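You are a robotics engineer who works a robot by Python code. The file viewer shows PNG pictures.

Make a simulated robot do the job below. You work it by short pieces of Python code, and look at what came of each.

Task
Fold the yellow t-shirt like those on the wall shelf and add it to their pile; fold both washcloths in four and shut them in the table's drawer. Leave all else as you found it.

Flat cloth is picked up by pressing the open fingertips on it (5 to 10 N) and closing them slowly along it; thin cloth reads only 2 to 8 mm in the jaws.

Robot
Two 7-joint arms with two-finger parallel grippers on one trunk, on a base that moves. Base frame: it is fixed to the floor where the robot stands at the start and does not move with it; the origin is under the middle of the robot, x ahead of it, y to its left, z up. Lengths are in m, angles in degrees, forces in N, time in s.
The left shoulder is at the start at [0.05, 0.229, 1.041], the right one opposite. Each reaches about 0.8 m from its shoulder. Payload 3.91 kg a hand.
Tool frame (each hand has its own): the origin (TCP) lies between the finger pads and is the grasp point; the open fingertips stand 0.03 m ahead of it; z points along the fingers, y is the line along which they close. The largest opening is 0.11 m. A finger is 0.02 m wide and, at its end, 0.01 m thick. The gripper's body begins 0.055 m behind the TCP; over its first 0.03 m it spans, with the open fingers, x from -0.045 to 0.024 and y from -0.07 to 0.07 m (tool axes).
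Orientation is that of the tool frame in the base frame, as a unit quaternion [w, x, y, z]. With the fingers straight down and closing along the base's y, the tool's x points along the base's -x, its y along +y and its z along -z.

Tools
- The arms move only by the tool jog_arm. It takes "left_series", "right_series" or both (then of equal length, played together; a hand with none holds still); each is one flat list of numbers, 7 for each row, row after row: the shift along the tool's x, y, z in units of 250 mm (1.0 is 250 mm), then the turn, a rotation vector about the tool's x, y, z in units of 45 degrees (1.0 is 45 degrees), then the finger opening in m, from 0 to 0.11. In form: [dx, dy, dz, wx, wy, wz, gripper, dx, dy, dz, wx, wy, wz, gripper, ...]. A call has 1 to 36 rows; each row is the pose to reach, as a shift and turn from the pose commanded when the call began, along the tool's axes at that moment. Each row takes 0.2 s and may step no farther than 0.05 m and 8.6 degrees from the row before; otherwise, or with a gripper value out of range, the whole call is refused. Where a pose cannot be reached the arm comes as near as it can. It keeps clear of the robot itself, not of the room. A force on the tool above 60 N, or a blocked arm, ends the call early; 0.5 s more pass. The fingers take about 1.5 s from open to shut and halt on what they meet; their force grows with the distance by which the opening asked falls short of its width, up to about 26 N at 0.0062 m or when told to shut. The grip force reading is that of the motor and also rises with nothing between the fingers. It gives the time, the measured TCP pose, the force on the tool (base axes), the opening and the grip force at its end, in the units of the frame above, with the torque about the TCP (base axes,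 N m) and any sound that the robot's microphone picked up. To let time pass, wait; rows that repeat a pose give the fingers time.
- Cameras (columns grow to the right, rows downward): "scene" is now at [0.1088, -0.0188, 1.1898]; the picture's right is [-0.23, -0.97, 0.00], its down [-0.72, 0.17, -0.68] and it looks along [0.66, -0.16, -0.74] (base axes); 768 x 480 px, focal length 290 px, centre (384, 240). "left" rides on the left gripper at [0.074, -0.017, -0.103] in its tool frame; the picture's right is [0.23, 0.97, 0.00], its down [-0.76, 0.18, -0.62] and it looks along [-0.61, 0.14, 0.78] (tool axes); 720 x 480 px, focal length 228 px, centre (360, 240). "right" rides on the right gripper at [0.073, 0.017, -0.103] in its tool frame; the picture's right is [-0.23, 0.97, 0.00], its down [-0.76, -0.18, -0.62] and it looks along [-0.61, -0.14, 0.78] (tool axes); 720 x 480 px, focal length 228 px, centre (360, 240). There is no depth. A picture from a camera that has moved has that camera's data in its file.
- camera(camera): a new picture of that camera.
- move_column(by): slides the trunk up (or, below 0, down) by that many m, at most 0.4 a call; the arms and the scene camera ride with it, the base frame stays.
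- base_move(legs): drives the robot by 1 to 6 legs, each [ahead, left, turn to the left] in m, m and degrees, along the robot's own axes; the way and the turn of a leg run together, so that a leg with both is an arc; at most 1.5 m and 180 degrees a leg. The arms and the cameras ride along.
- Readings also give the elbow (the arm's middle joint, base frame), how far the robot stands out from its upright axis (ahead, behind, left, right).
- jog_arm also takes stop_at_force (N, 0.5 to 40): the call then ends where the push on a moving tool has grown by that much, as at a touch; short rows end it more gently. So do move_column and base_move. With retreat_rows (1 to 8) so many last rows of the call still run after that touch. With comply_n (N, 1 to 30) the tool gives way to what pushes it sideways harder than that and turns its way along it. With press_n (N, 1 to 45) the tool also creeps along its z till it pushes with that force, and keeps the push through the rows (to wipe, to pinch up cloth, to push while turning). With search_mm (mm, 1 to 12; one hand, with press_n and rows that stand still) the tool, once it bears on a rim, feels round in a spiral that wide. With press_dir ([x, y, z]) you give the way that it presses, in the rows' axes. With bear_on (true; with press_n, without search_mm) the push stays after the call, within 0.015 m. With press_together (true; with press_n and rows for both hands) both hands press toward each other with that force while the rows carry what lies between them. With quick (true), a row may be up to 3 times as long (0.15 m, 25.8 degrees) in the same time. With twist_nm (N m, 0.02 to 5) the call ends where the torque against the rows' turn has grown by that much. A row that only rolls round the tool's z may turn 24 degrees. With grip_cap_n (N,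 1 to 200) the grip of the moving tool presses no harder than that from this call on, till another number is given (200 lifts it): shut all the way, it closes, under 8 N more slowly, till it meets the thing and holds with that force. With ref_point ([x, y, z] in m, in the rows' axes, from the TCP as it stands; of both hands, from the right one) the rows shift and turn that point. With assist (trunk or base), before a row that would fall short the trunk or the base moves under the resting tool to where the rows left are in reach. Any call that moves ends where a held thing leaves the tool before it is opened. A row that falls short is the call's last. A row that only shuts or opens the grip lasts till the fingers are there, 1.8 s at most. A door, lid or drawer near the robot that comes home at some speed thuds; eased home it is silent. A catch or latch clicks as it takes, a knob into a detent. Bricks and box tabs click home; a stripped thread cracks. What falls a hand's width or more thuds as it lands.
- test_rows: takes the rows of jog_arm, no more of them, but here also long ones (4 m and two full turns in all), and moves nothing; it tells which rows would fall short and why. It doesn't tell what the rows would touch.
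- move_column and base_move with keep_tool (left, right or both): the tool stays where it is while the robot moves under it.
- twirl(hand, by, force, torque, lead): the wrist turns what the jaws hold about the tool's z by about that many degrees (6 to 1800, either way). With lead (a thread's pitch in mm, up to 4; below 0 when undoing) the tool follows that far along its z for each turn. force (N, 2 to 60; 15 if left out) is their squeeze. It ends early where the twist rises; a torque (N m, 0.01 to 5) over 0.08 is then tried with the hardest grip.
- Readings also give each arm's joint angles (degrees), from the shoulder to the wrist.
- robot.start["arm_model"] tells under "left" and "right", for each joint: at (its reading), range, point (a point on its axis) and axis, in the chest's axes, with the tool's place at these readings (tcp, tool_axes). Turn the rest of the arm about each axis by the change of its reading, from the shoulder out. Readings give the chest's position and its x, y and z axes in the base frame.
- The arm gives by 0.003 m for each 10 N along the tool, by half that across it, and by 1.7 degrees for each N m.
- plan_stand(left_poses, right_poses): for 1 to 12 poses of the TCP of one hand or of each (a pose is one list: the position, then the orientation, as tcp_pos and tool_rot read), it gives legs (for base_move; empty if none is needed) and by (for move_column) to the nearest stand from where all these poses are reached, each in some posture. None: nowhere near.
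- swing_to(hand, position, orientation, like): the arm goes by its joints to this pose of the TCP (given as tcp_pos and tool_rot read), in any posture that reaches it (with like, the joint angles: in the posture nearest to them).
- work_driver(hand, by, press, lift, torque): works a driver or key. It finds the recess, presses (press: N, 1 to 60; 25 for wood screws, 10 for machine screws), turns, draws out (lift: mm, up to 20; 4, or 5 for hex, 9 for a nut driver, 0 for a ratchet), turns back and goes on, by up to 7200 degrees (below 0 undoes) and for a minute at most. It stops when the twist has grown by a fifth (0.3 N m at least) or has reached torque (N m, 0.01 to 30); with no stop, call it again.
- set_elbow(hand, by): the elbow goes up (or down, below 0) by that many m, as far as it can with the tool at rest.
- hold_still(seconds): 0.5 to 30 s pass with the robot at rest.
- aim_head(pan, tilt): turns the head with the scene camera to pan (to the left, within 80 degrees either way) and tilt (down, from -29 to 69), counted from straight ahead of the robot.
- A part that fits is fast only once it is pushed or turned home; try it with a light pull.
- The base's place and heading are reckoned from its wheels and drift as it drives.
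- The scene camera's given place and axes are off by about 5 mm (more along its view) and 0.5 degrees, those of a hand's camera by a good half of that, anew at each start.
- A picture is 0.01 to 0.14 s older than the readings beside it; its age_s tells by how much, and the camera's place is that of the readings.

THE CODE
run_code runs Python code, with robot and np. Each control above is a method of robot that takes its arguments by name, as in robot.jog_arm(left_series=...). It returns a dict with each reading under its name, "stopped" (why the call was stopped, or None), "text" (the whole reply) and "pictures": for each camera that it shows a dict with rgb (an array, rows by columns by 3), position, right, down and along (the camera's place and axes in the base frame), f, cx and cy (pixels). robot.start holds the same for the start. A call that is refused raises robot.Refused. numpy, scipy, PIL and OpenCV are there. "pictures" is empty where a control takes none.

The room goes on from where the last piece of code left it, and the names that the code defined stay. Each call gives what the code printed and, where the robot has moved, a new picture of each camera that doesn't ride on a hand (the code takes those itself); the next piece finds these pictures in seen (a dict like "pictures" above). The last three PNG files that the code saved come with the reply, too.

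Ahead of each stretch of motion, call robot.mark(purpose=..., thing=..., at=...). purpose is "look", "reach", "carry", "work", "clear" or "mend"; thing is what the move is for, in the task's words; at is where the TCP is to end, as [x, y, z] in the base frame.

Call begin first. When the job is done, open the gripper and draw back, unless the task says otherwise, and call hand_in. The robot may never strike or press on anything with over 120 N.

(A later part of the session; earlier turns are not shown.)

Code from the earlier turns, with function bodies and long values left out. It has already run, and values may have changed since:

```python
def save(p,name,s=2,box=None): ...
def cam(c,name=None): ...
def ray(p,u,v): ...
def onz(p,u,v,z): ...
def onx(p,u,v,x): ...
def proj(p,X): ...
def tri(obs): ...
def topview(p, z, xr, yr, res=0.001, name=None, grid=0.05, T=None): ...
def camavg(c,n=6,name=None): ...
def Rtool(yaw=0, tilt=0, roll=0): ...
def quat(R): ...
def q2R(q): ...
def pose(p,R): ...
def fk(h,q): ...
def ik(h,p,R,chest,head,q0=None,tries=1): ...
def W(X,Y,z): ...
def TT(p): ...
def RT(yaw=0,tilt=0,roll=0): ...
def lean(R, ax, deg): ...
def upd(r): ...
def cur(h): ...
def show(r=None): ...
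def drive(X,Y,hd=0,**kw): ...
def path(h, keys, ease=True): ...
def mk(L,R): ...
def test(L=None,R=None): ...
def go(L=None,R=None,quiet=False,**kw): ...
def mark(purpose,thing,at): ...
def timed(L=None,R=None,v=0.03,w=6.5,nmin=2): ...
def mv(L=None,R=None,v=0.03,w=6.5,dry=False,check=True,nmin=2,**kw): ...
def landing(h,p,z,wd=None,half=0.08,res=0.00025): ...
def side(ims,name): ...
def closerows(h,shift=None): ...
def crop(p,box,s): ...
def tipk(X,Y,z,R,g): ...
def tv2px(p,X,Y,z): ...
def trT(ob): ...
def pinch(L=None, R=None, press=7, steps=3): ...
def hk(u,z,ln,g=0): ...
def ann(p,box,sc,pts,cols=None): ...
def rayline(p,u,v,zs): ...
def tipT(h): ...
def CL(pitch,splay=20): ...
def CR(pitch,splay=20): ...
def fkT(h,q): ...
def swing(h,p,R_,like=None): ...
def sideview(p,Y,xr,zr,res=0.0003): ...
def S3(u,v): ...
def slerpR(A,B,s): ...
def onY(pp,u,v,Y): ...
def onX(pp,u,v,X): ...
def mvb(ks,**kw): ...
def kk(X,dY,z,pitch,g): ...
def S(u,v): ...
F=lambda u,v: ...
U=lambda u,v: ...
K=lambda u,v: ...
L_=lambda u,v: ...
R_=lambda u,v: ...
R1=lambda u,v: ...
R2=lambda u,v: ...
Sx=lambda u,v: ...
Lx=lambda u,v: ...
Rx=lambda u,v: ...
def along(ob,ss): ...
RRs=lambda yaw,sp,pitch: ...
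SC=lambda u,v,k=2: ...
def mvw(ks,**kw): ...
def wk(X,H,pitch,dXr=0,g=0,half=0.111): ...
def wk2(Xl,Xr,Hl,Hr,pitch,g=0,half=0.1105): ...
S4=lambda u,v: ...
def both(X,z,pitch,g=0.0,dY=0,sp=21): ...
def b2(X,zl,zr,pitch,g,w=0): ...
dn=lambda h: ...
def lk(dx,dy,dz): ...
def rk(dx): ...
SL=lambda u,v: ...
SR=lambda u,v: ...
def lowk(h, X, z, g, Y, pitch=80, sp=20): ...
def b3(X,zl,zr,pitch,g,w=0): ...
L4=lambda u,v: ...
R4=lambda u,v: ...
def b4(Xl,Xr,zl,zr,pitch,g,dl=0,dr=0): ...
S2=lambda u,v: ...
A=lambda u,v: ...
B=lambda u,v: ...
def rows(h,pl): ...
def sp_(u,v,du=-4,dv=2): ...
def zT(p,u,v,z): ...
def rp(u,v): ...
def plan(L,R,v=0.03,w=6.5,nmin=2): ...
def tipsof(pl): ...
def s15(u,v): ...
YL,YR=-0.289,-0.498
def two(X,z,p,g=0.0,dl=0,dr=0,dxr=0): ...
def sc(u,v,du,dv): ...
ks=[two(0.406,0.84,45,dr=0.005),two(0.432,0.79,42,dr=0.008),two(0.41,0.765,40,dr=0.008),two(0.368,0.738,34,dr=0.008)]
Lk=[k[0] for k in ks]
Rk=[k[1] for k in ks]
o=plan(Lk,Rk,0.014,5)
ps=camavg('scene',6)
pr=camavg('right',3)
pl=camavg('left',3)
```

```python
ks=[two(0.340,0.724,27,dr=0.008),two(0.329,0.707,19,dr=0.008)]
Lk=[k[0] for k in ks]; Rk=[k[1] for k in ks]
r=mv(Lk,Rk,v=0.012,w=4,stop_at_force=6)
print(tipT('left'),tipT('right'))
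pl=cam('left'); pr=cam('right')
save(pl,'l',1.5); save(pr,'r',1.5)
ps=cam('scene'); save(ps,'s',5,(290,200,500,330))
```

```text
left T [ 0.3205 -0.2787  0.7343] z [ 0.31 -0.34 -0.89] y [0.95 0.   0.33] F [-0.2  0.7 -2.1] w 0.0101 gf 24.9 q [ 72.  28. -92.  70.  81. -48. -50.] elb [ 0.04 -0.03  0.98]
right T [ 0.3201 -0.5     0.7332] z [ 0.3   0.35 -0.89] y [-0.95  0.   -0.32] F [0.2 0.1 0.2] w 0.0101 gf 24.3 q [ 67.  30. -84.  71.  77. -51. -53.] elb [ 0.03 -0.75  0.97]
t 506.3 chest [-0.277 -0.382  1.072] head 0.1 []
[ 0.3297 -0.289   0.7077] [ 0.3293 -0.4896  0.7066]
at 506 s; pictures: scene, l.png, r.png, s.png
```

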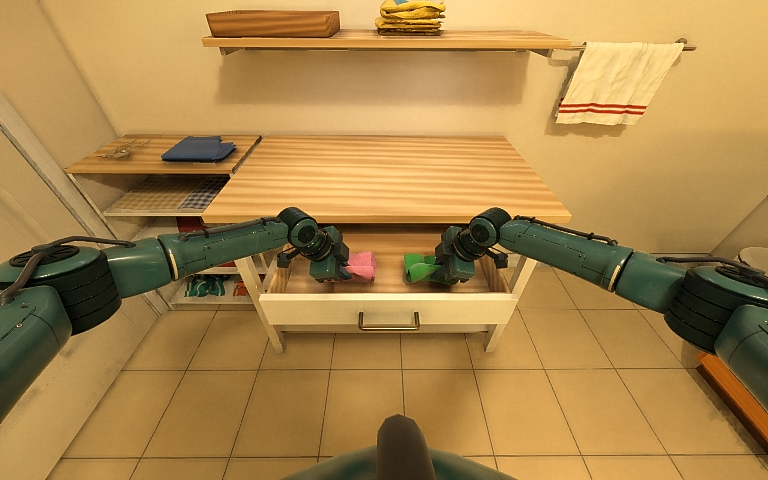

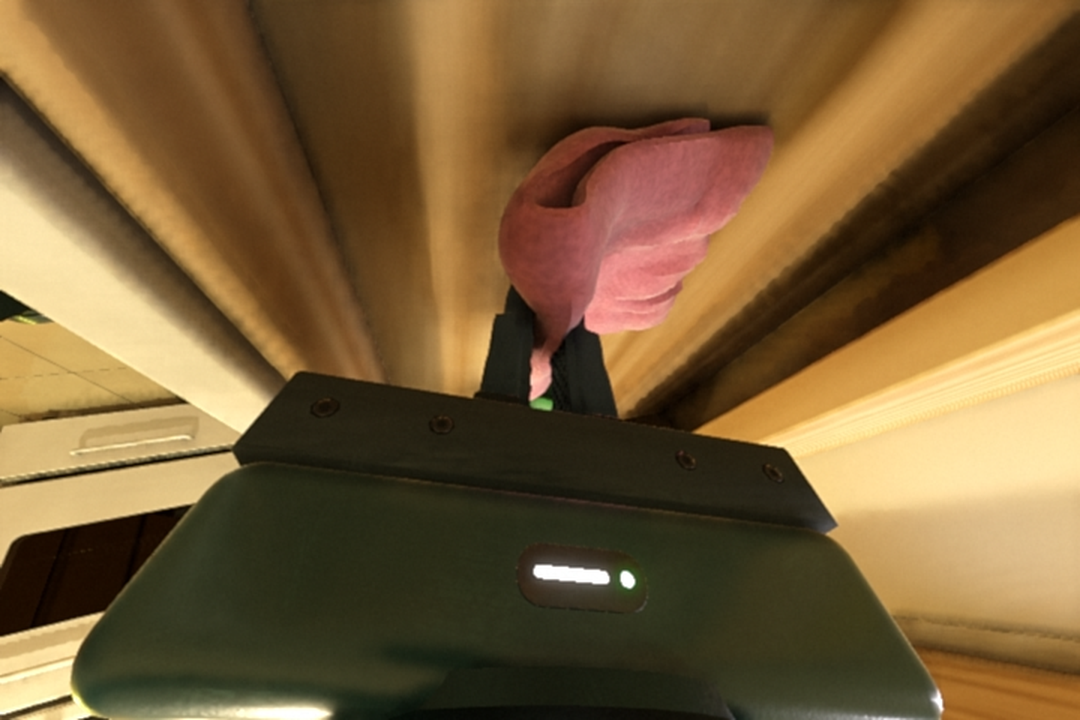

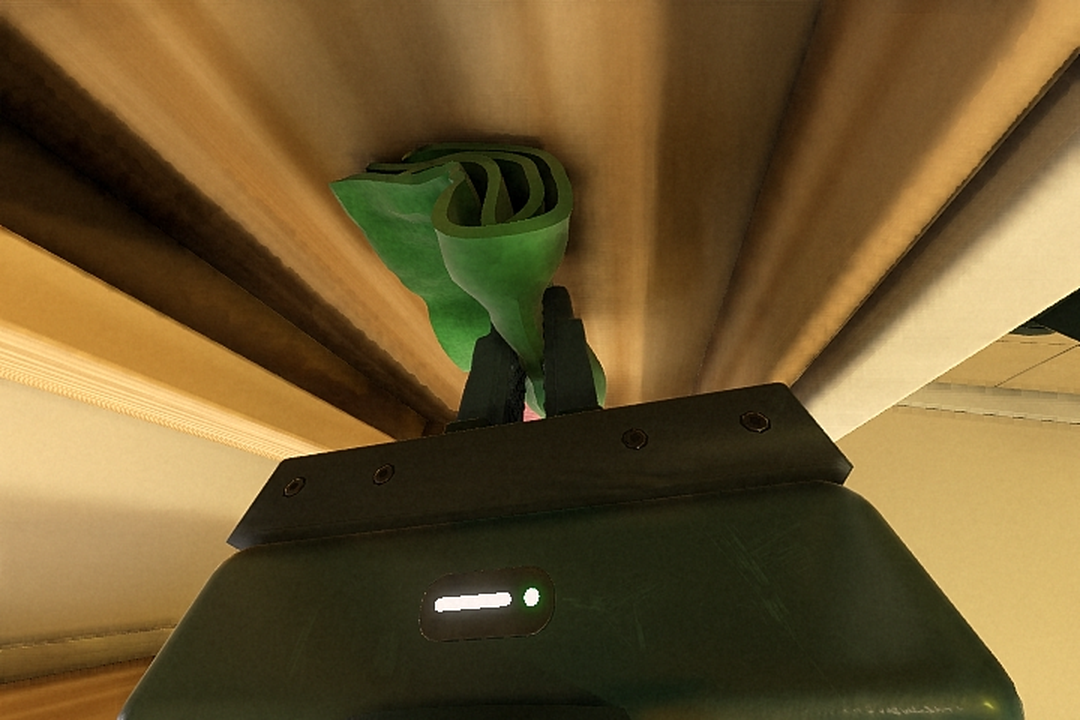

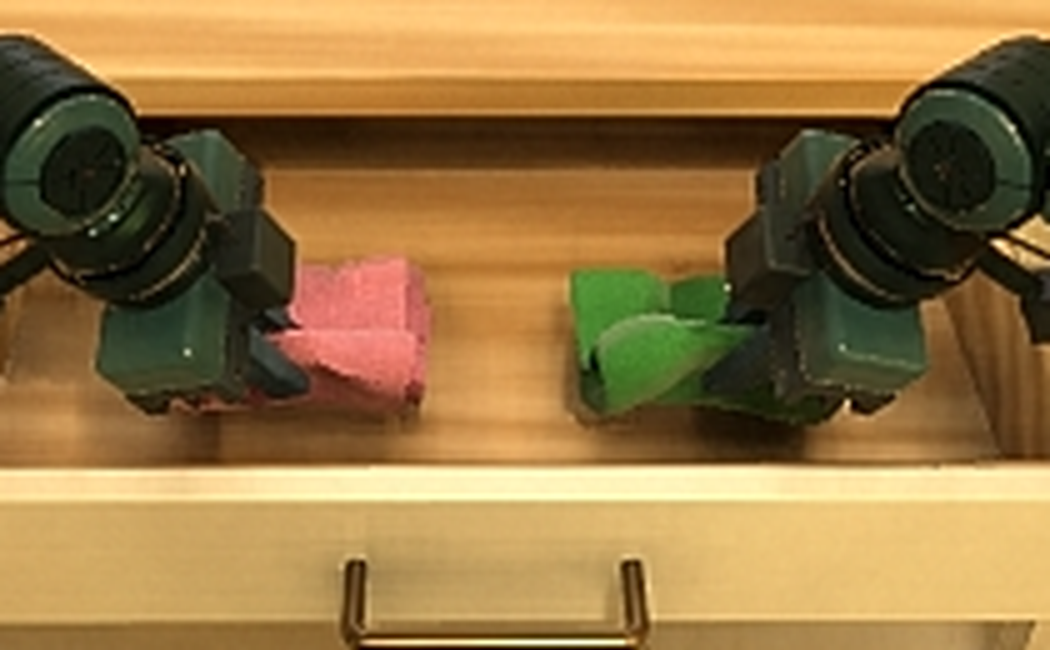

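```python
mark('clear','both washcloths',W(0.27,YL+0.03,0.83))
ks=[two(0.320,0.710,18,0.034,dr=0.008),two(0.308,0.738,20,0.04,dr=0.008),two(0.27,0.82,32,0.03,dl=0.035,dr=-0.04)]
ns=[4,3,4]
Lk=[(n,)+tuple(k[0]) for n,k in zip(ns,ks)]; Rk=[(n,)+tuple(k[1]) for n,k in zip(ns,ks)]
tipsof(path('left',Lk)); test(Lk,Rk)
r=go(Lk,Rk)
pl=cam('left'); pr=cam('right')
save(pl,'l',1.5); save(pr,'r',1.5)
ps=camavg('scene',3); save(ps,'s',5,(290,200,500,330))
```

```text
[ 0.329 -0.289  0.708] low [0.315 0.703] body [0.236 0.761] [0.223 0.831] 0.009
[ 0.326 -0.289  0.708] low [0.309 0.702] body [0.234 0.761] [0.221 0.831] 0.017
[ 0.323 -0.289  0.709] low [0.302 0.702] body [0.232 0.763] [0.219 0.833] 0.026
[ 0.32  -0.289  0.71 ] low [0.294 0.702] body [0.229 0.764] [0.216 0.834] 0.034
[ 0.317 -0.289  0.715] low [0.29  0.706] body [0.225 0.769] [0.212 0.839] 0.036
[ 0.313 -0.289  0.725] low [0.286 0.716] body [0.221 0.778] [0.207 0.848] 0.038
[ 0.308 -0.289  0.738] low [0.28  0.728] body [0.215 0.789] [0.2   0.859] 0.04
[ 0.3   -0.284  0.756] low [0.273 0.745] body [0.205 0.804] [0.187 0.873] 0.037
[ 0.288 -0.274  0.781] low [0.263 0.769] body [0.19  0.822] [0.169 0.89 ] 0.035
[ 0.277 -0.262  0.805] low [0.254 0.792] body [0.177 0.84 ] [0.151 0.906] 0.033
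[ 0.27  -0.254  0.82 ] low [0.249 0.807] body [0.168 0.851] [0.139 0.916] 0.03
TEST: every row is in reach
left T [ 0.2549 -0.2439  0.844 ] z [ 0.5  -0.34 -0.8 ] y [0.85 0.   0.53] F [ 0.1  0.8 -2.2] w 0.0293 gf 0.0 q [ 81.  48. -93. 106.  62. -49. -29.] elb [-0.01  0.07  1.04]
right T [ 0.2547 -0.5471  0.845 ] z [ 0.5   0.34 -0.8 ] y [-0.85  0.01 -0.53] F [0.4 0.2 0.4] w 0.03 gf 0.1 q [ 73.  52. -83. 107.  63. -53. -35.] elb [-0.03 -0.84  1.02]
t 509.1 chest [-0.278 -0.382  1.073] head 0.1 []
at 509 s; pictures: scene, l.png, r.png, s.png
```

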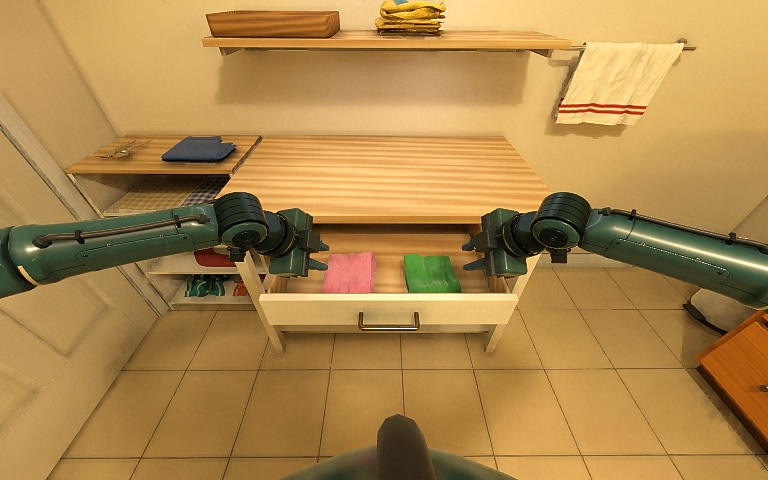

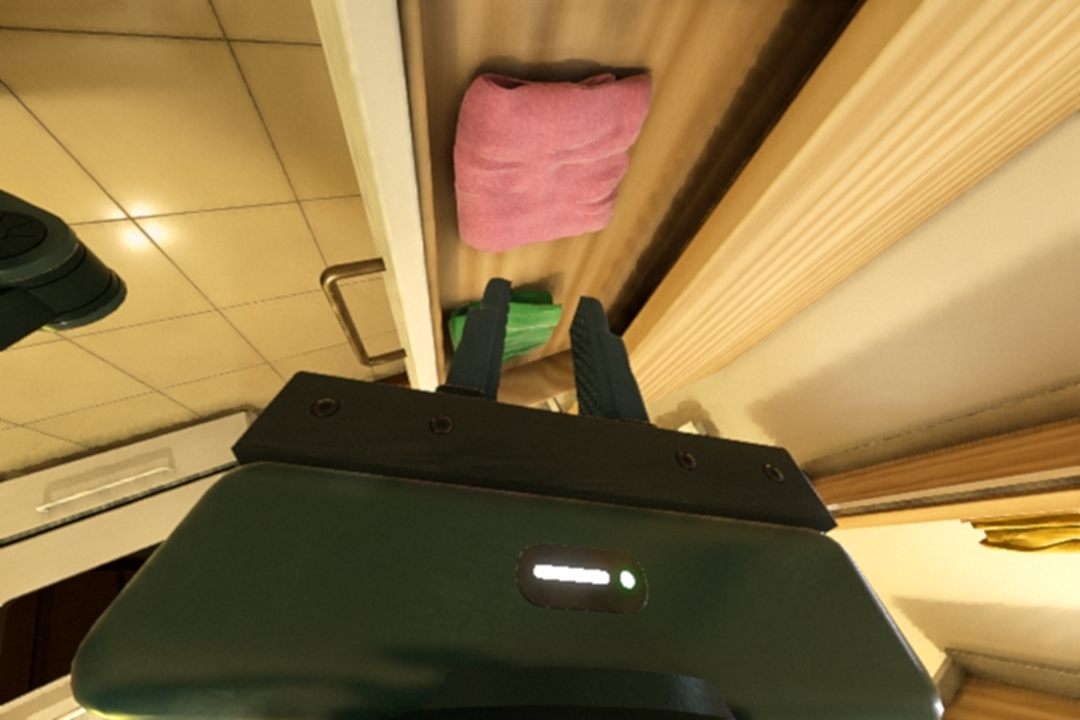

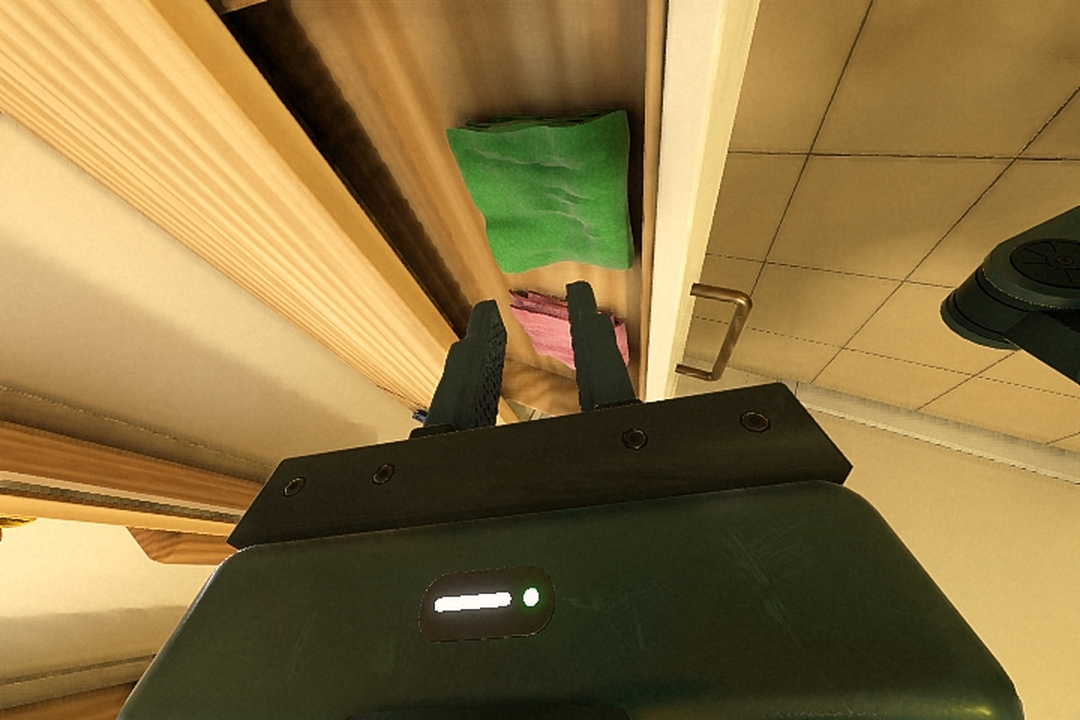

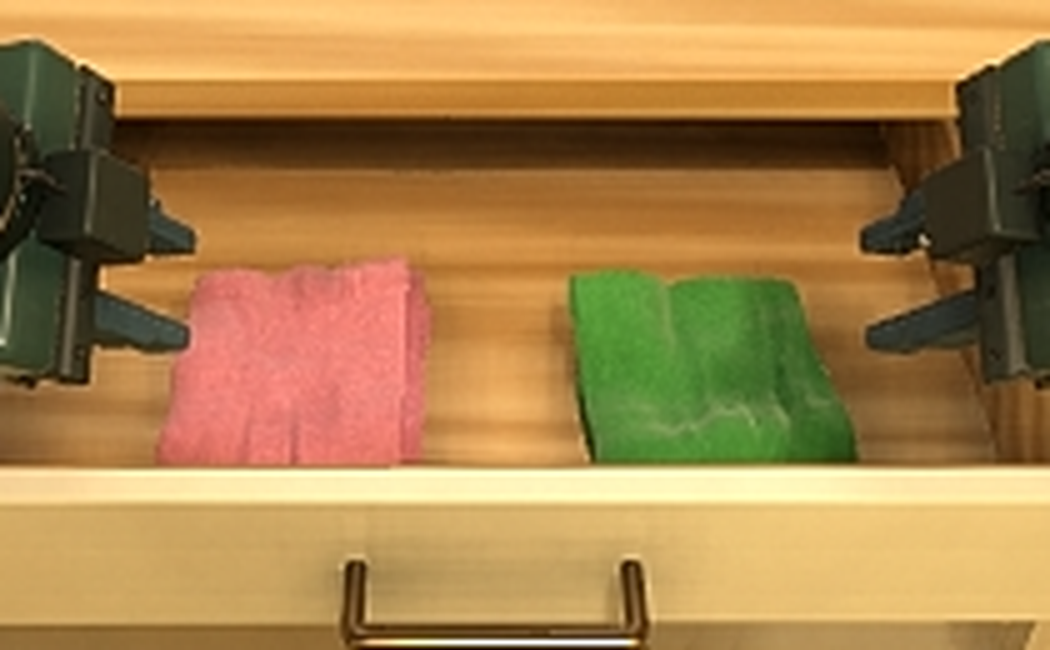

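```python
pl=camavg('left',4); pr=camavg('right',4)
save(pl,'l',5,(280,30,450,250)); save(pr,'r',5,(280,55,440,255))
print('pink',[zT(pl,*s15(u,v),0.69) for u,v in [(478,75),(651,74),(610,228),(470,248)]])
print('green',[zT(pr,*s15(u,v),0.69) for u,v in [(447,130),(627,110),(633,267),(502,272)]])
```

```text
pink [array([ 0.291, -0.222,  0.69 ]), array([ 0.412, -0.217,  0.69 ]), array([ 0.44 , -0.345,  0.69 ]), array([ 0.292, -0.34 ,  0.69 ])]
green [array([ 0.419, -0.538,  0.69 ]), array([ 0.278, -0.552,  0.69 ]), array([ 0.273, -0.433,  0.69 ]), array([ 0.425, -0.386,  0.69 ])]
at 509 s; pictures: l.png, r.png
```

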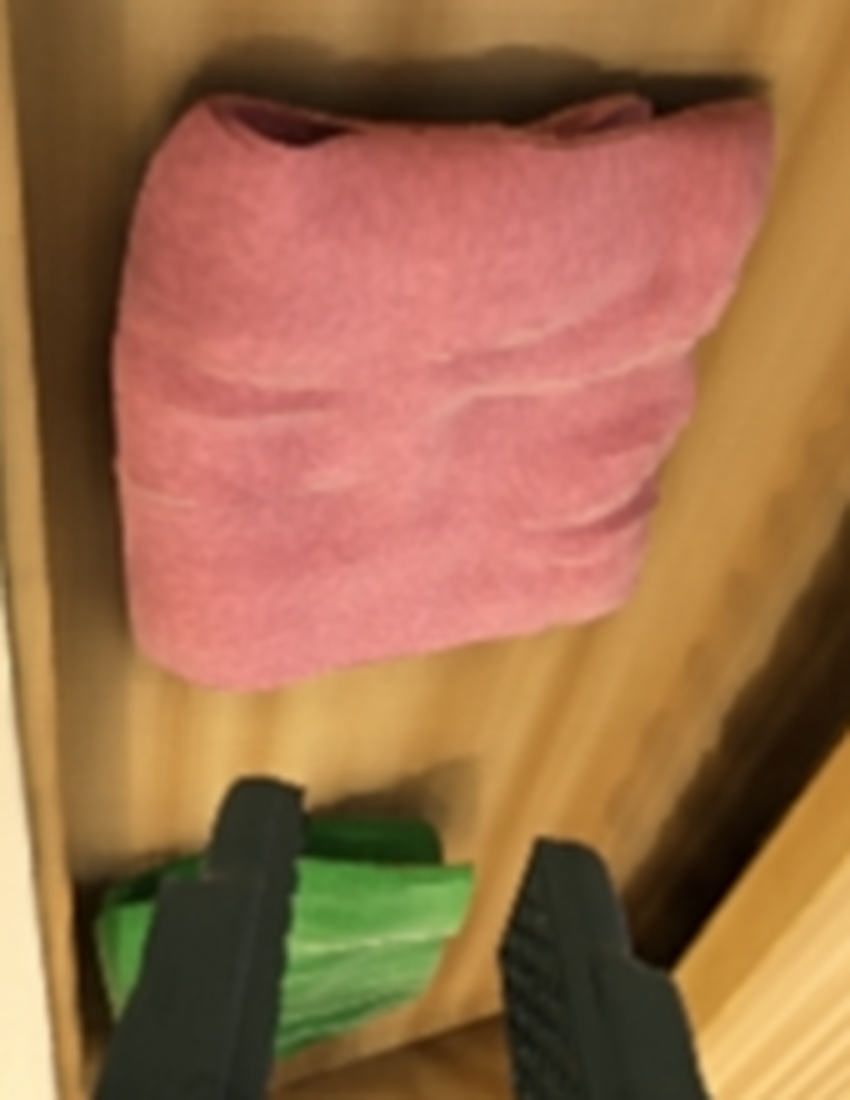

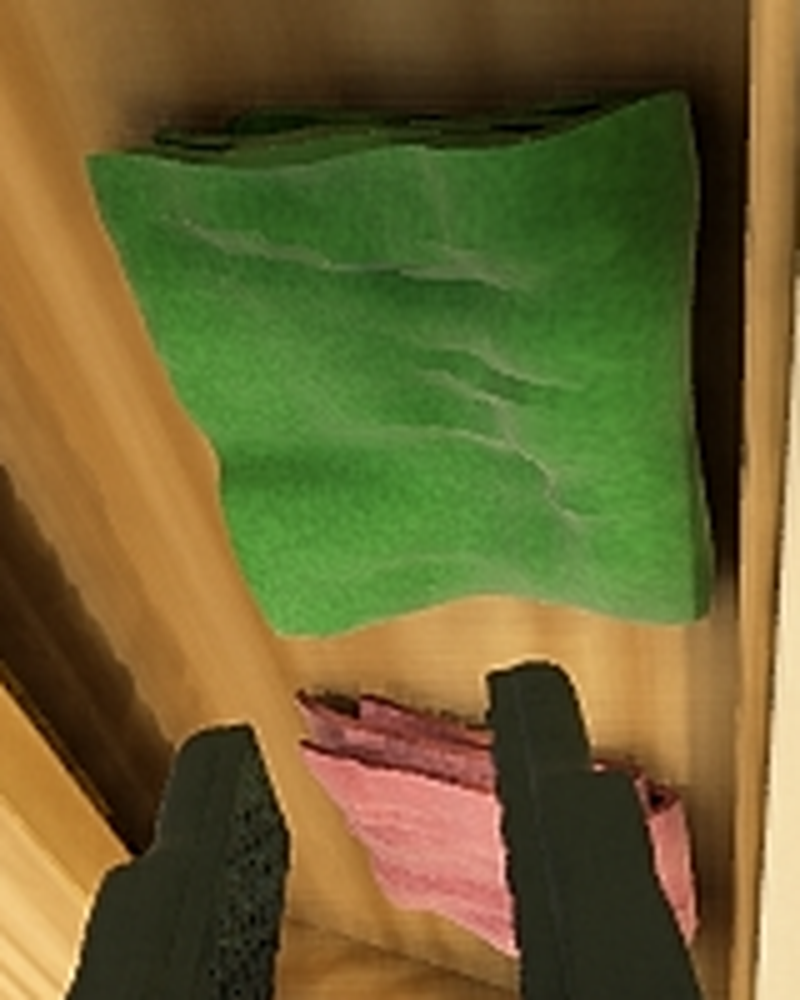

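```python
RP=CL(86,20)
for Y,sp in ((-0.285,20),(-0.27,10)):
    RP=CL(86,sp)
    print(robot.plan_stand(left_poses=[list(tipk(x,Y,0.705,RP,0)[0])+list(quat(RP)) for x in (0.2,0.35,0.52)])['text'])
    Lk=[tipk(0.195,-0.265,0.795,CL(55,22),0.0),tipk(0.18,Y,0.735,CL(78,sp),0.0),tipk(0.212,Y,0.705,RP,0.0),tipk(0.52,Y,0.705,RP,0.0)]
    mv(Lk,None,v=0.03,dry=True)
```

```text
legs: [[0.15, -0.075, 0.0]]
by: -0.1
NOT RUN: left hand would fall short: row 19, 20, 21 (row 19: the arm is stretched; short by 0.01 m and 0.0 degrees; the last pose is in reach with the trunk moved by -0.2 m; with assist the robot looks for a place from which the rows are in reach)
legs: [[0.15, -0.075, 0.0]]
by: -0.1
NOT RUN: left hand would fall short: row 20, 21 (row 20: the arm is stretched; short by 0.024 m and 0.0 degrees; the last pose is in reach with the trunk moved by -0.2 m; with assist the robot looks for a place from which the rows are in reach)
at 509 s; pictures: scene
```

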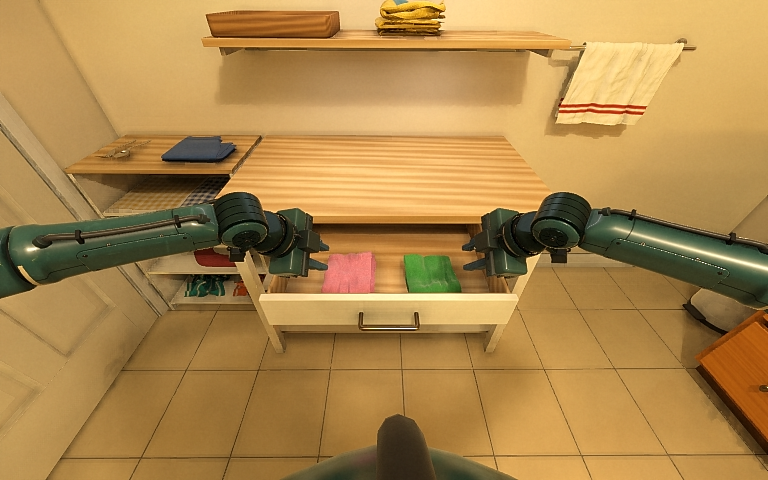

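```python
Y=-0.28
def shutkeys(d,sp):
    RP=CL(86,sp)
    return [tipk(0.205-d,-0.26,0.80,CL(52,24),0.0),tipk(0.188-d,-0.272,0.745,CL(72,sp+3),0.0),tipk(0.212-d,Y,0.708,CL(82,sp),0.0),tipk(0.52-d,Y,0.705,RP,0.0)]
for d in (0.07,0.085,0.10):
    for sp in (15,25):
        print(d,sp,end=' '); mv(shutkeys(d,sp),None,v=0.03,dry=True)
```

```text
0.07 15 ok 22 rows
0.07 25 ok 22 rows
0.085 15 ok 23 rows
0.085 25 ok 23 rows
0.1 15 ok 23 rows
0.1 25 ok 23 rows
at 509 s; pictures: scene
```

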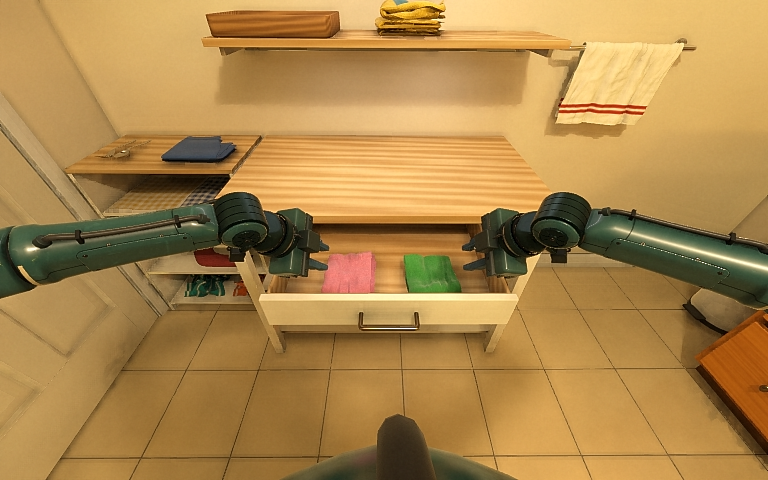

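```python
mark('reach',"the table's drawer",W(0.185,-0.27,0.71))
r=upd(robot.base_move(legs=[[0.09,0,0]],keep_tool='both')); show(r)
Lk=[tipk(0.203,-0.26,0.795,CL(52,24),0.0),tipk(0.190,-0.272,0.742,CL(72,23),0.0),tipk(0.210,Y,0.708,CL(82,20),0.0)]
o=plan(Lk,None); tipsof(o[0] if len(o[0][0])==3 else path('left',o[0]))
ps=cam('scene')
print('front top outer', zT(ps,380-4,0,0.741) if False else '')
save(ps,'s',4,(230,190,550,380))
mv(Lk+[tipk(0.52,Y,0.705,CL(86,20),0.0)],None,dry=True)
```

```text
left T [ 0.2538 -0.2427  0.8436] z [ 0.49 -0.34 -0.8 ] y [0.85 0.   0.53] F [ 0.2  1.3 -2.3] w 0.0293 gf 0.0 q [ 78.  57. -93. 127.  51. -55. -16.] elb [0.04 0.1  1.03]
right T [ 0.2545 -0.5468  0.8449] z [ 0.5   0.34 -0.8 ] y [-0.85  0.   -0.53] F [ 0.2 -0.   0.2] w 0.03 gf 0.0 q [ 71.  62. -84. 127.  54. -55. -23.] elb [ 0.02 -0.87  1.02]
t 511.6 chest [-0.188 -0.381  1.073] head 0.2 []
[ 0.256 -0.254  0.817] low [0.238 0.805] body [0.153 0.842] [0.121 0.906] 0.022
[ 0.235 -0.255  0.811] low [0.222 0.8  ] body [0.131 0.826] [0.094 0.886] 0.015
[ 0.215 -0.258  0.803] low [0.206 0.793] body [0.11  0.807] [0.067 0.862] 0.007
[ 0.203 -0.26   0.795] low [0.197 0.787] body [0.099 0.788] [0.051 0.838] 0.0
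[ 0.198 -0.262  0.785] low [0.192 0.776] body [0.094 0.768] [0.042 0.814] 0.0
[ 0.193 -0.265  0.772] low [0.189 0.763] body [0.092 0.747] [0.036 0.788] 0.0
[ 0.191 -0.268  0.757] low [0.187 0.748] body [0.091 0.723] [0.032 0.759] 0.0
[ 0.19  -0.272  0.742] low [0.187 0.732] body [0.094 0.7  ] [0.031 0.73 ] 0.0
[ 0.199 -0.276  0.723] low [0.197 0.713] body [0.107 0.671] [0.041 0.695] 0.0
[ 0.21  -0.28   0.708] low [0.209 0.698] body [0.121 0.65 ] [0.053 0.67 ] 0.0
front top outer 
ok 21 rows
at 512 s; pictures: scene, s.png
```

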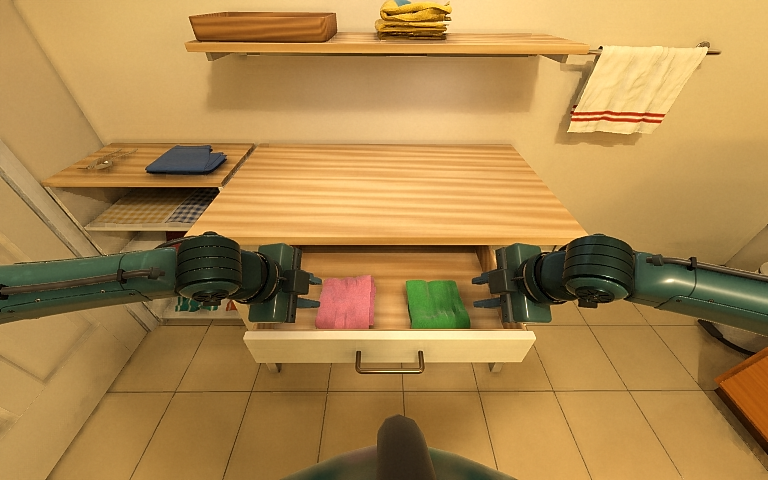

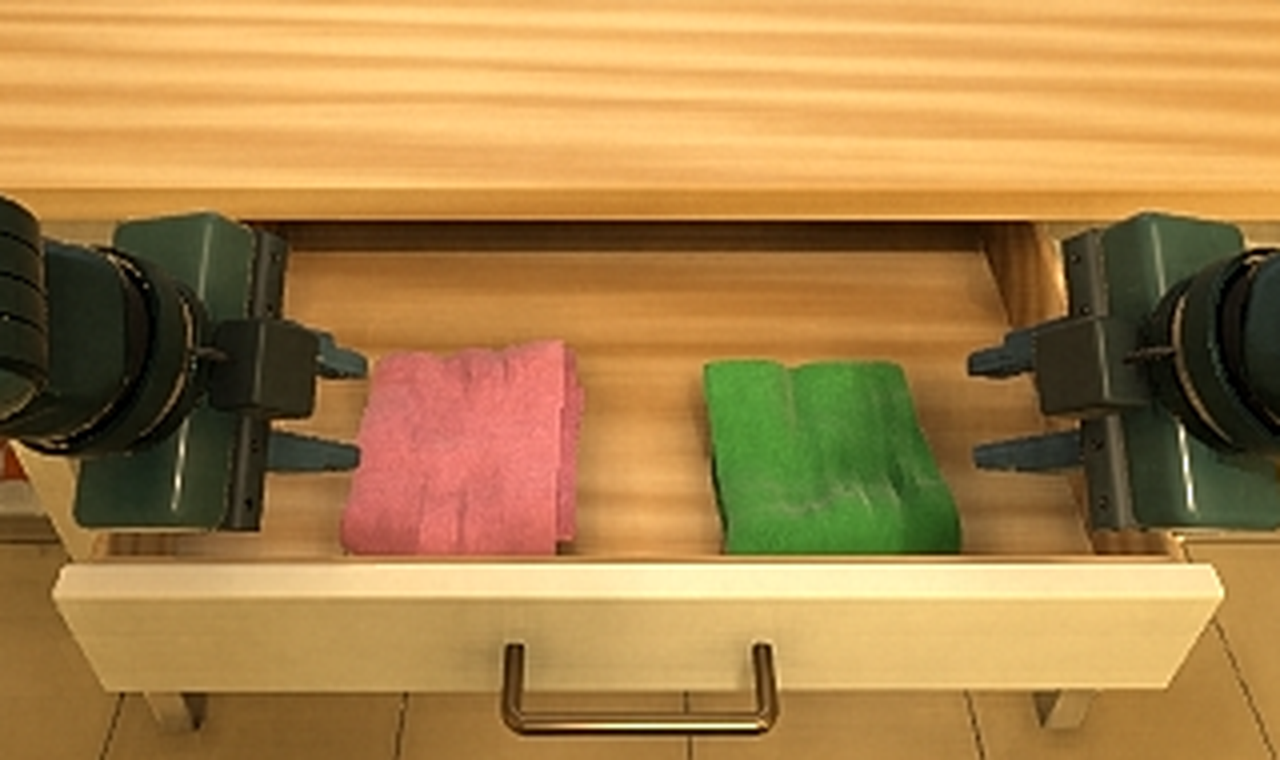

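```python
RP=CL(86,20)
K=[(4,)+tuple(Lk[0]),(4,)+tuple(Lk[1]),(3,)+tuple(Lk[2])]
r=go(K,None,quiet=True)
mark('work',"the table's drawer",tipk(0.51,Y,0.705,RP,0)[0])
xs=[0.216,0.224,0.236,0.253,0.275,0.30,0.325,0.35,0.375,0.40,0.423,0.443,0.46,0.473,0.483]
push=[tipk(x,Y,0.708-0.003*min(1,i/4),slerpR(CL(82,20),RP,min(1,(i+1)/4)),0.0) for i,x in enumerate(xs)]
if r['stopped'] is None:
    r=go(push,None)
    print(tipT('left'),r['stopped'])
    ps=cam('scene'); save(ps,'s',4,(230,190,550,380))
    pl=cam('left'); save(pl,'l',1.5)
```

```text
left T [ 0.4494 -0.2661  0.7083] z [ 0.94 -0.34 -0.06] y [ 0.06 -0.01  1.  ] F [-13.8   8.8   3.2] w 0.0 gf 20.8 q [ 51.  25. -93.  61. -71. -38.  55.] elb [ 0.08 -0.04  0.89]
right T [ 0.2536 -0.5467  0.8454] z [ 0.5   0.34 -0.8 ] y [-0.85  0.   -0.53] F [ 0.4 -0.1  0.3] w 0.03 gf 0.1 q [ 71.  62. -85. 127.  54. -55. -23.] elb [ 0.02 -0.87  1.02]
t 517.6 chest [-0.189 -0.381  1.073] head 0.2 []
[ 0.4776 -0.2762  0.7066] None
at 518 s; pictures: scene, s.png, l.png
```

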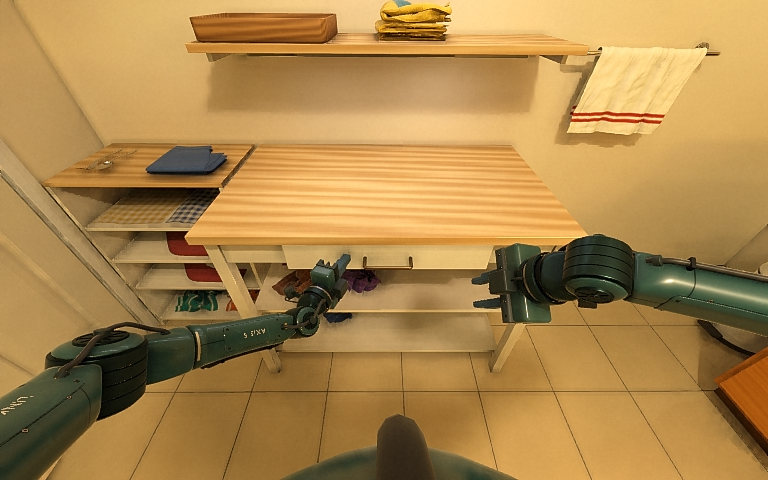

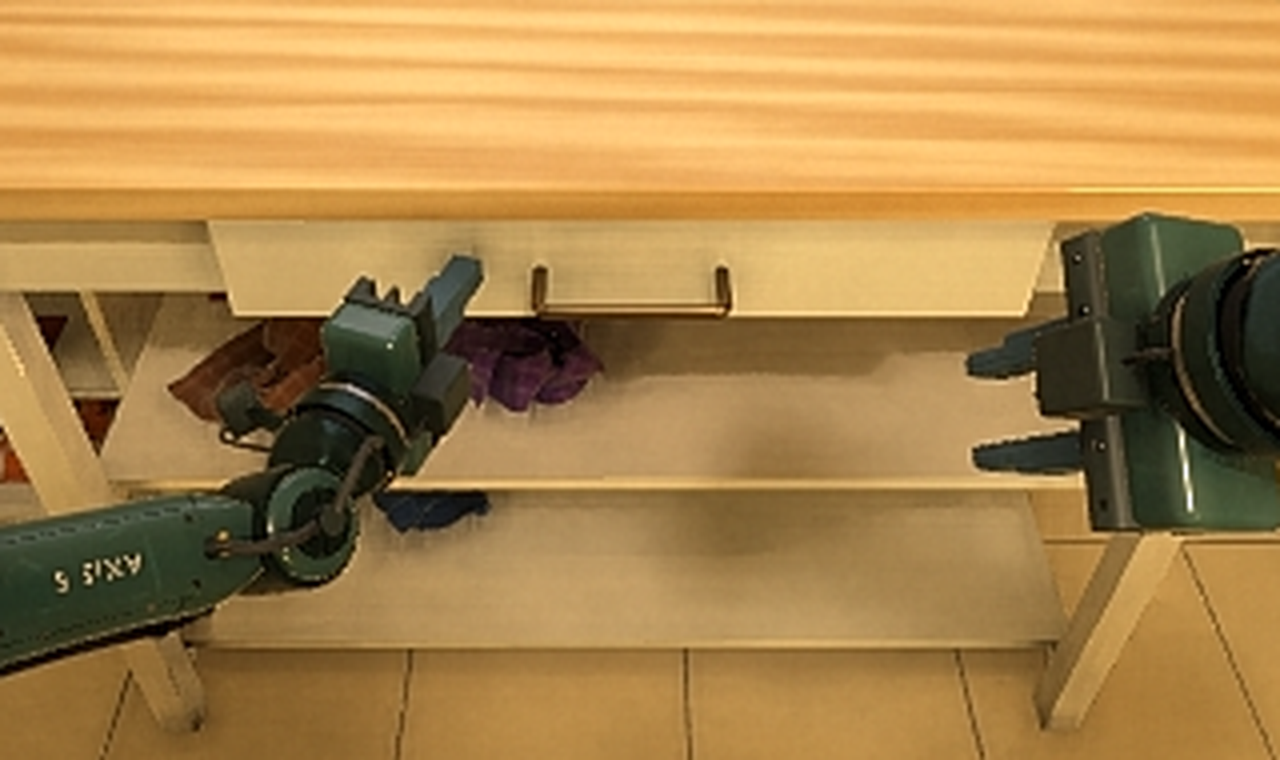

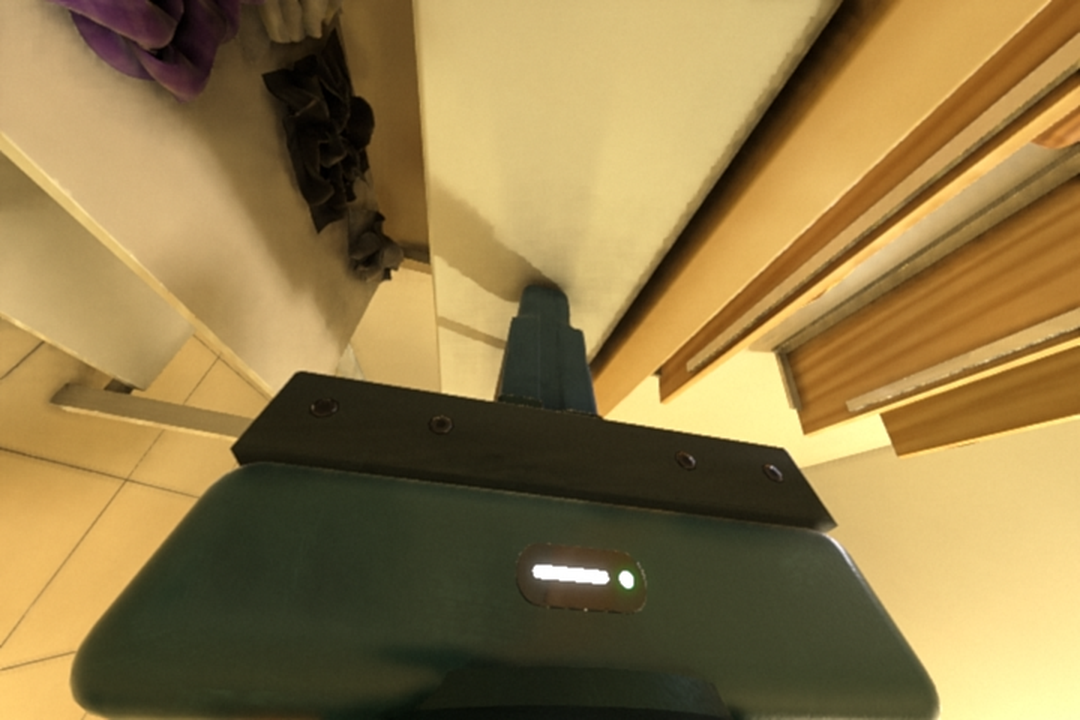

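```python
t0=tipT('left'); R0=cur('left')[1]
last=[tipk(t0[0]+0.004*(i+1),t0[1],t0[2],R0,0.0) for i in range(11)]
test(last,None)
r=go(last,None,stop_at_force=10)
print(tipT('left'),r['stopped']); print([l for l in r['text'].split('\n') if 'sound' in l or 'heard' in l or 'micro' in l])
ps=camavg('scene',3); save(ps,'s',4,(230,190,550,380))
pl=cam('left'); save(pl,'l',1.5); pr=cam('right'); save(pr,'r',1.5)
```

```text
TEST: every row is in reach
STOPPED: stopped in row 8 (left hand): the force on the tool passed its limit at 60 N (the readings are from after the stop); the commanded pose is now the measured one
left T [ 0.4755 -0.2669  0.7074] z [ 0.94 -0.33 -0.05] y [ 0.05 -0.    1.  ] F [-3.4  2.5 -2.1] w 0.0002 gf 0.4 q [ 52.  20. -94.  52. -76. -36.  62.] elb [ 0.1  -0.06  0.89]
right T [ 0.2542 -0.5469  0.8451] z [ 0.5   0.34 -0.8 ] y [-0.85  0.   -0.53] F [0.2 0.1 0.3] w 0.03 gf 0.0 q [ 71.  62. -85. 127.  54. -55. -23.] elb [ 0.02 -0.87  1.02]
t 519.7 chest [-0.188 -0.382  1.074] head 0.2 [('heard', 'thud')]
[ 0.5038 -0.2769  0.7058] stopped in row 8 (left hand): the force on the tool passed its limit at 60 N (the readings are from after the stop); the commanded pose is now the measured one
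['heard: thud']
at 520 s; hardest force stop 60 N; pictures: scene, s.png, l.png, r.png
```

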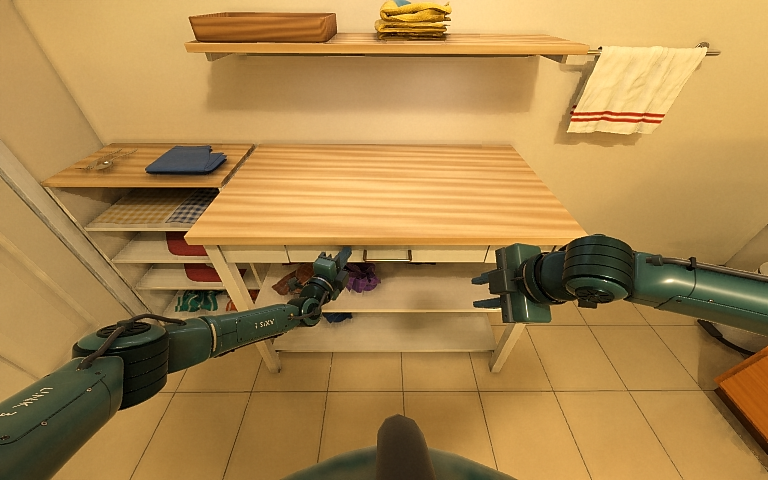

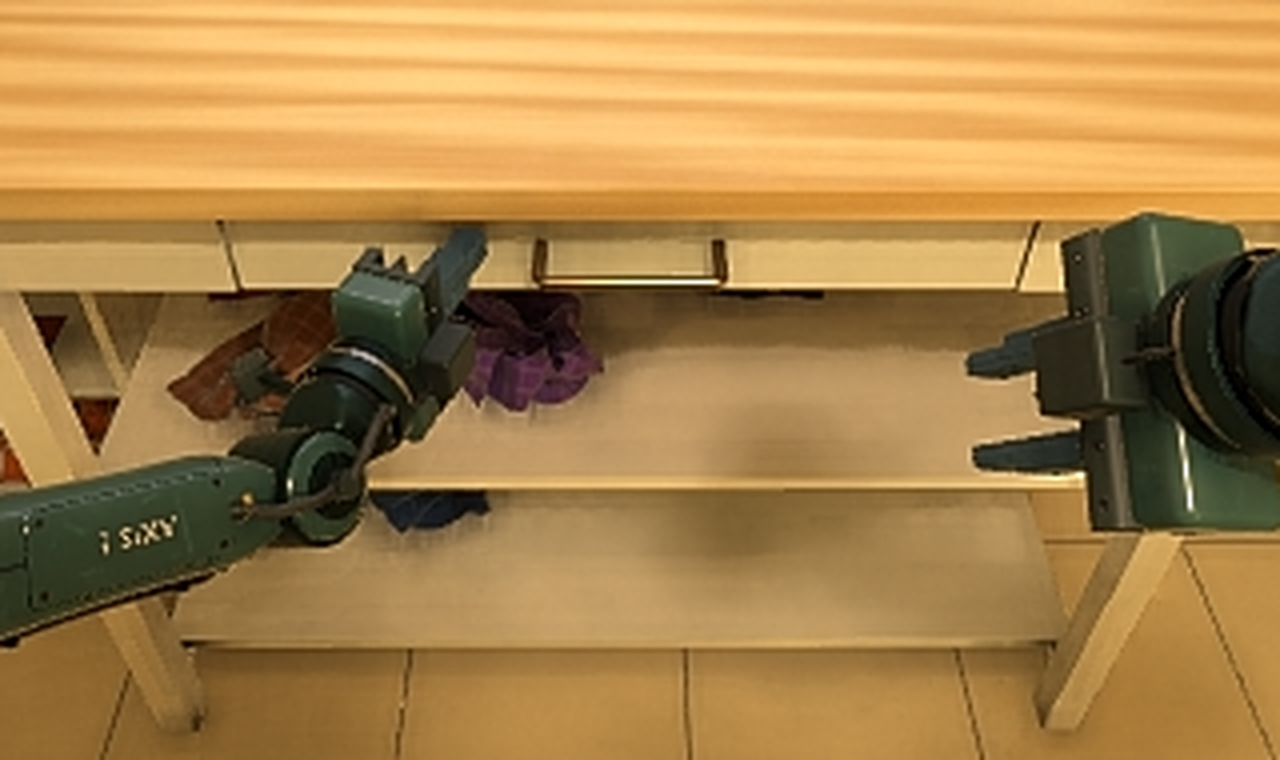

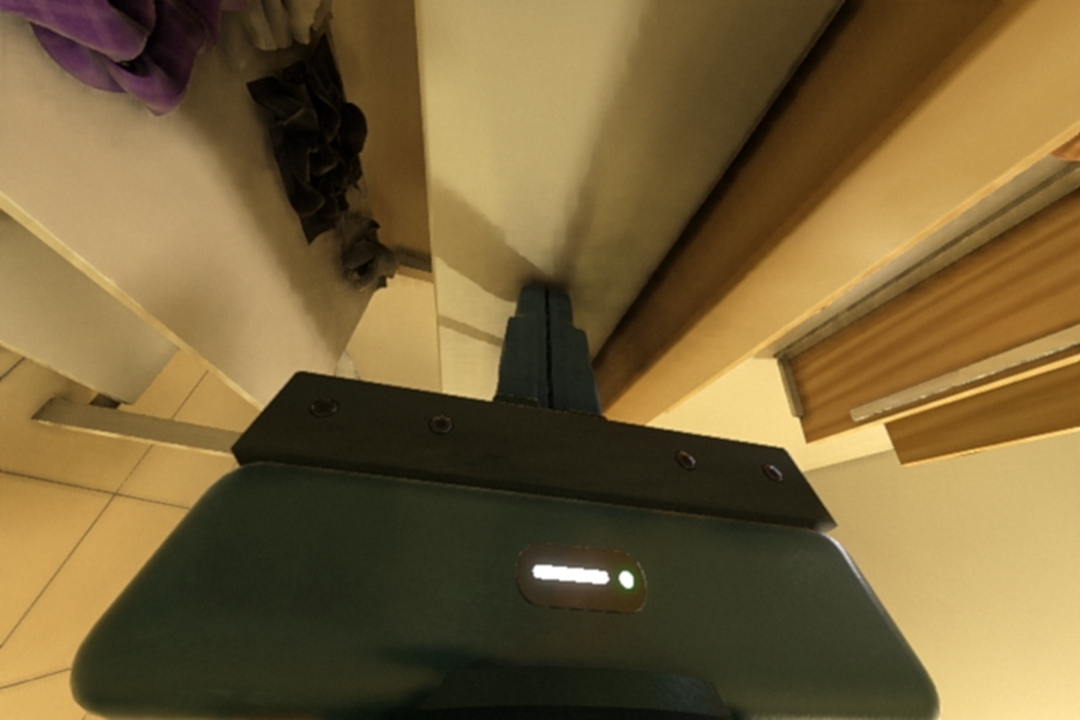

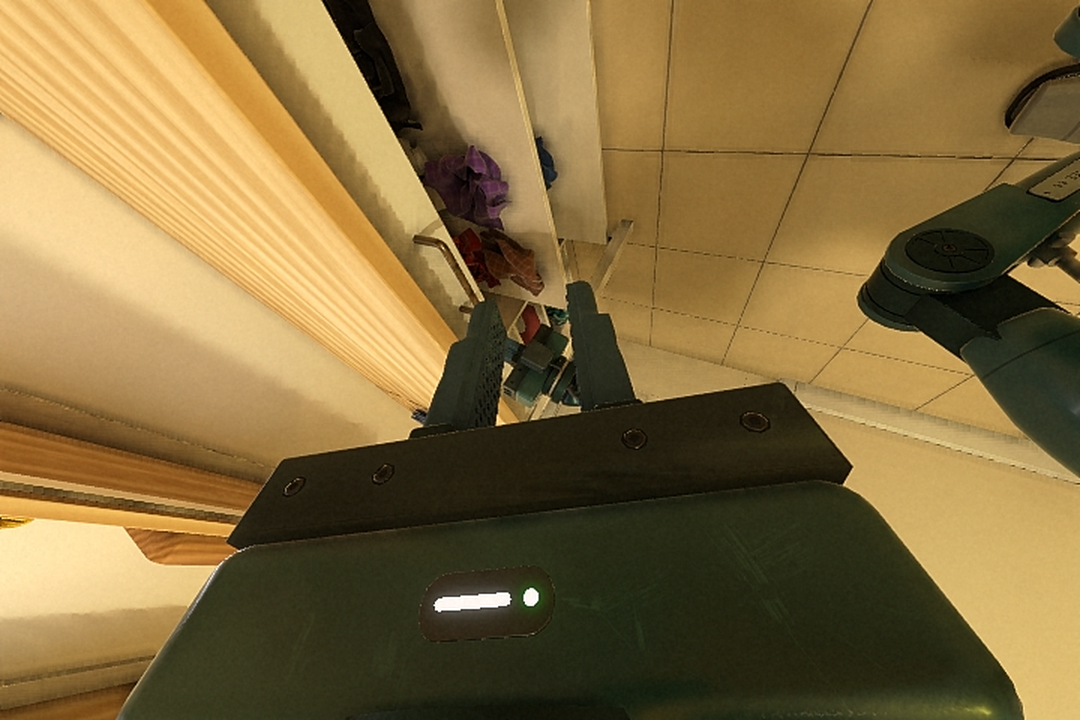

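```python
tr=tipT('right')
Lk=[tipk(0.44,-0.255,0.71,CL(84,20),0.025),tipk(0.28,-0.21,0.79,CL(62,20),0.08)]
Rk=[tipk(tr[0],tr[1]-0.003,tr[2],CR(34,20),0.045),tipk(tr[0],tr[1]-0.02,tr[2],CR(42,20),0.08)]
mark('clear',"the table's drawer",Lk[-1][0])
r=mv(Lk,Rk,v=0.03)
ps=camavg('scene',5); save(ps,'s',1.6); save(ps,'d',4,(230,200,550,320)); save(ps,'p',8,(350,0,480,70))
```

```text
left T [ 0.2555 -0.1995  0.8037] z [ 0.83 -0.34 -0.45] y [ 0.47 -0.    0.88] F [ 0.7  1.9 -2.8] w 0.0802 gf 0.0 q [ 60.  66. -99. 128. -15. -44.  11.] elb [-0.01  0.12  1.  ]
right T [ 0.2503 -0.5671  0.8419] z [ 0.63  0.34 -0.7 ] y [-0.74 -0.   -0.67] F [0.5 0.2 0.2] w 0.0799 gf 0.0 q [ 65.  68. -85. 132.  37. -48. -18.] elb [-0.02 -0.89  1.02]
t 522.1 chest [-0.188 -0.382  1.073] head 0.2 []
at 522 s; pictures: scene, s.png, d.png, p.png
```

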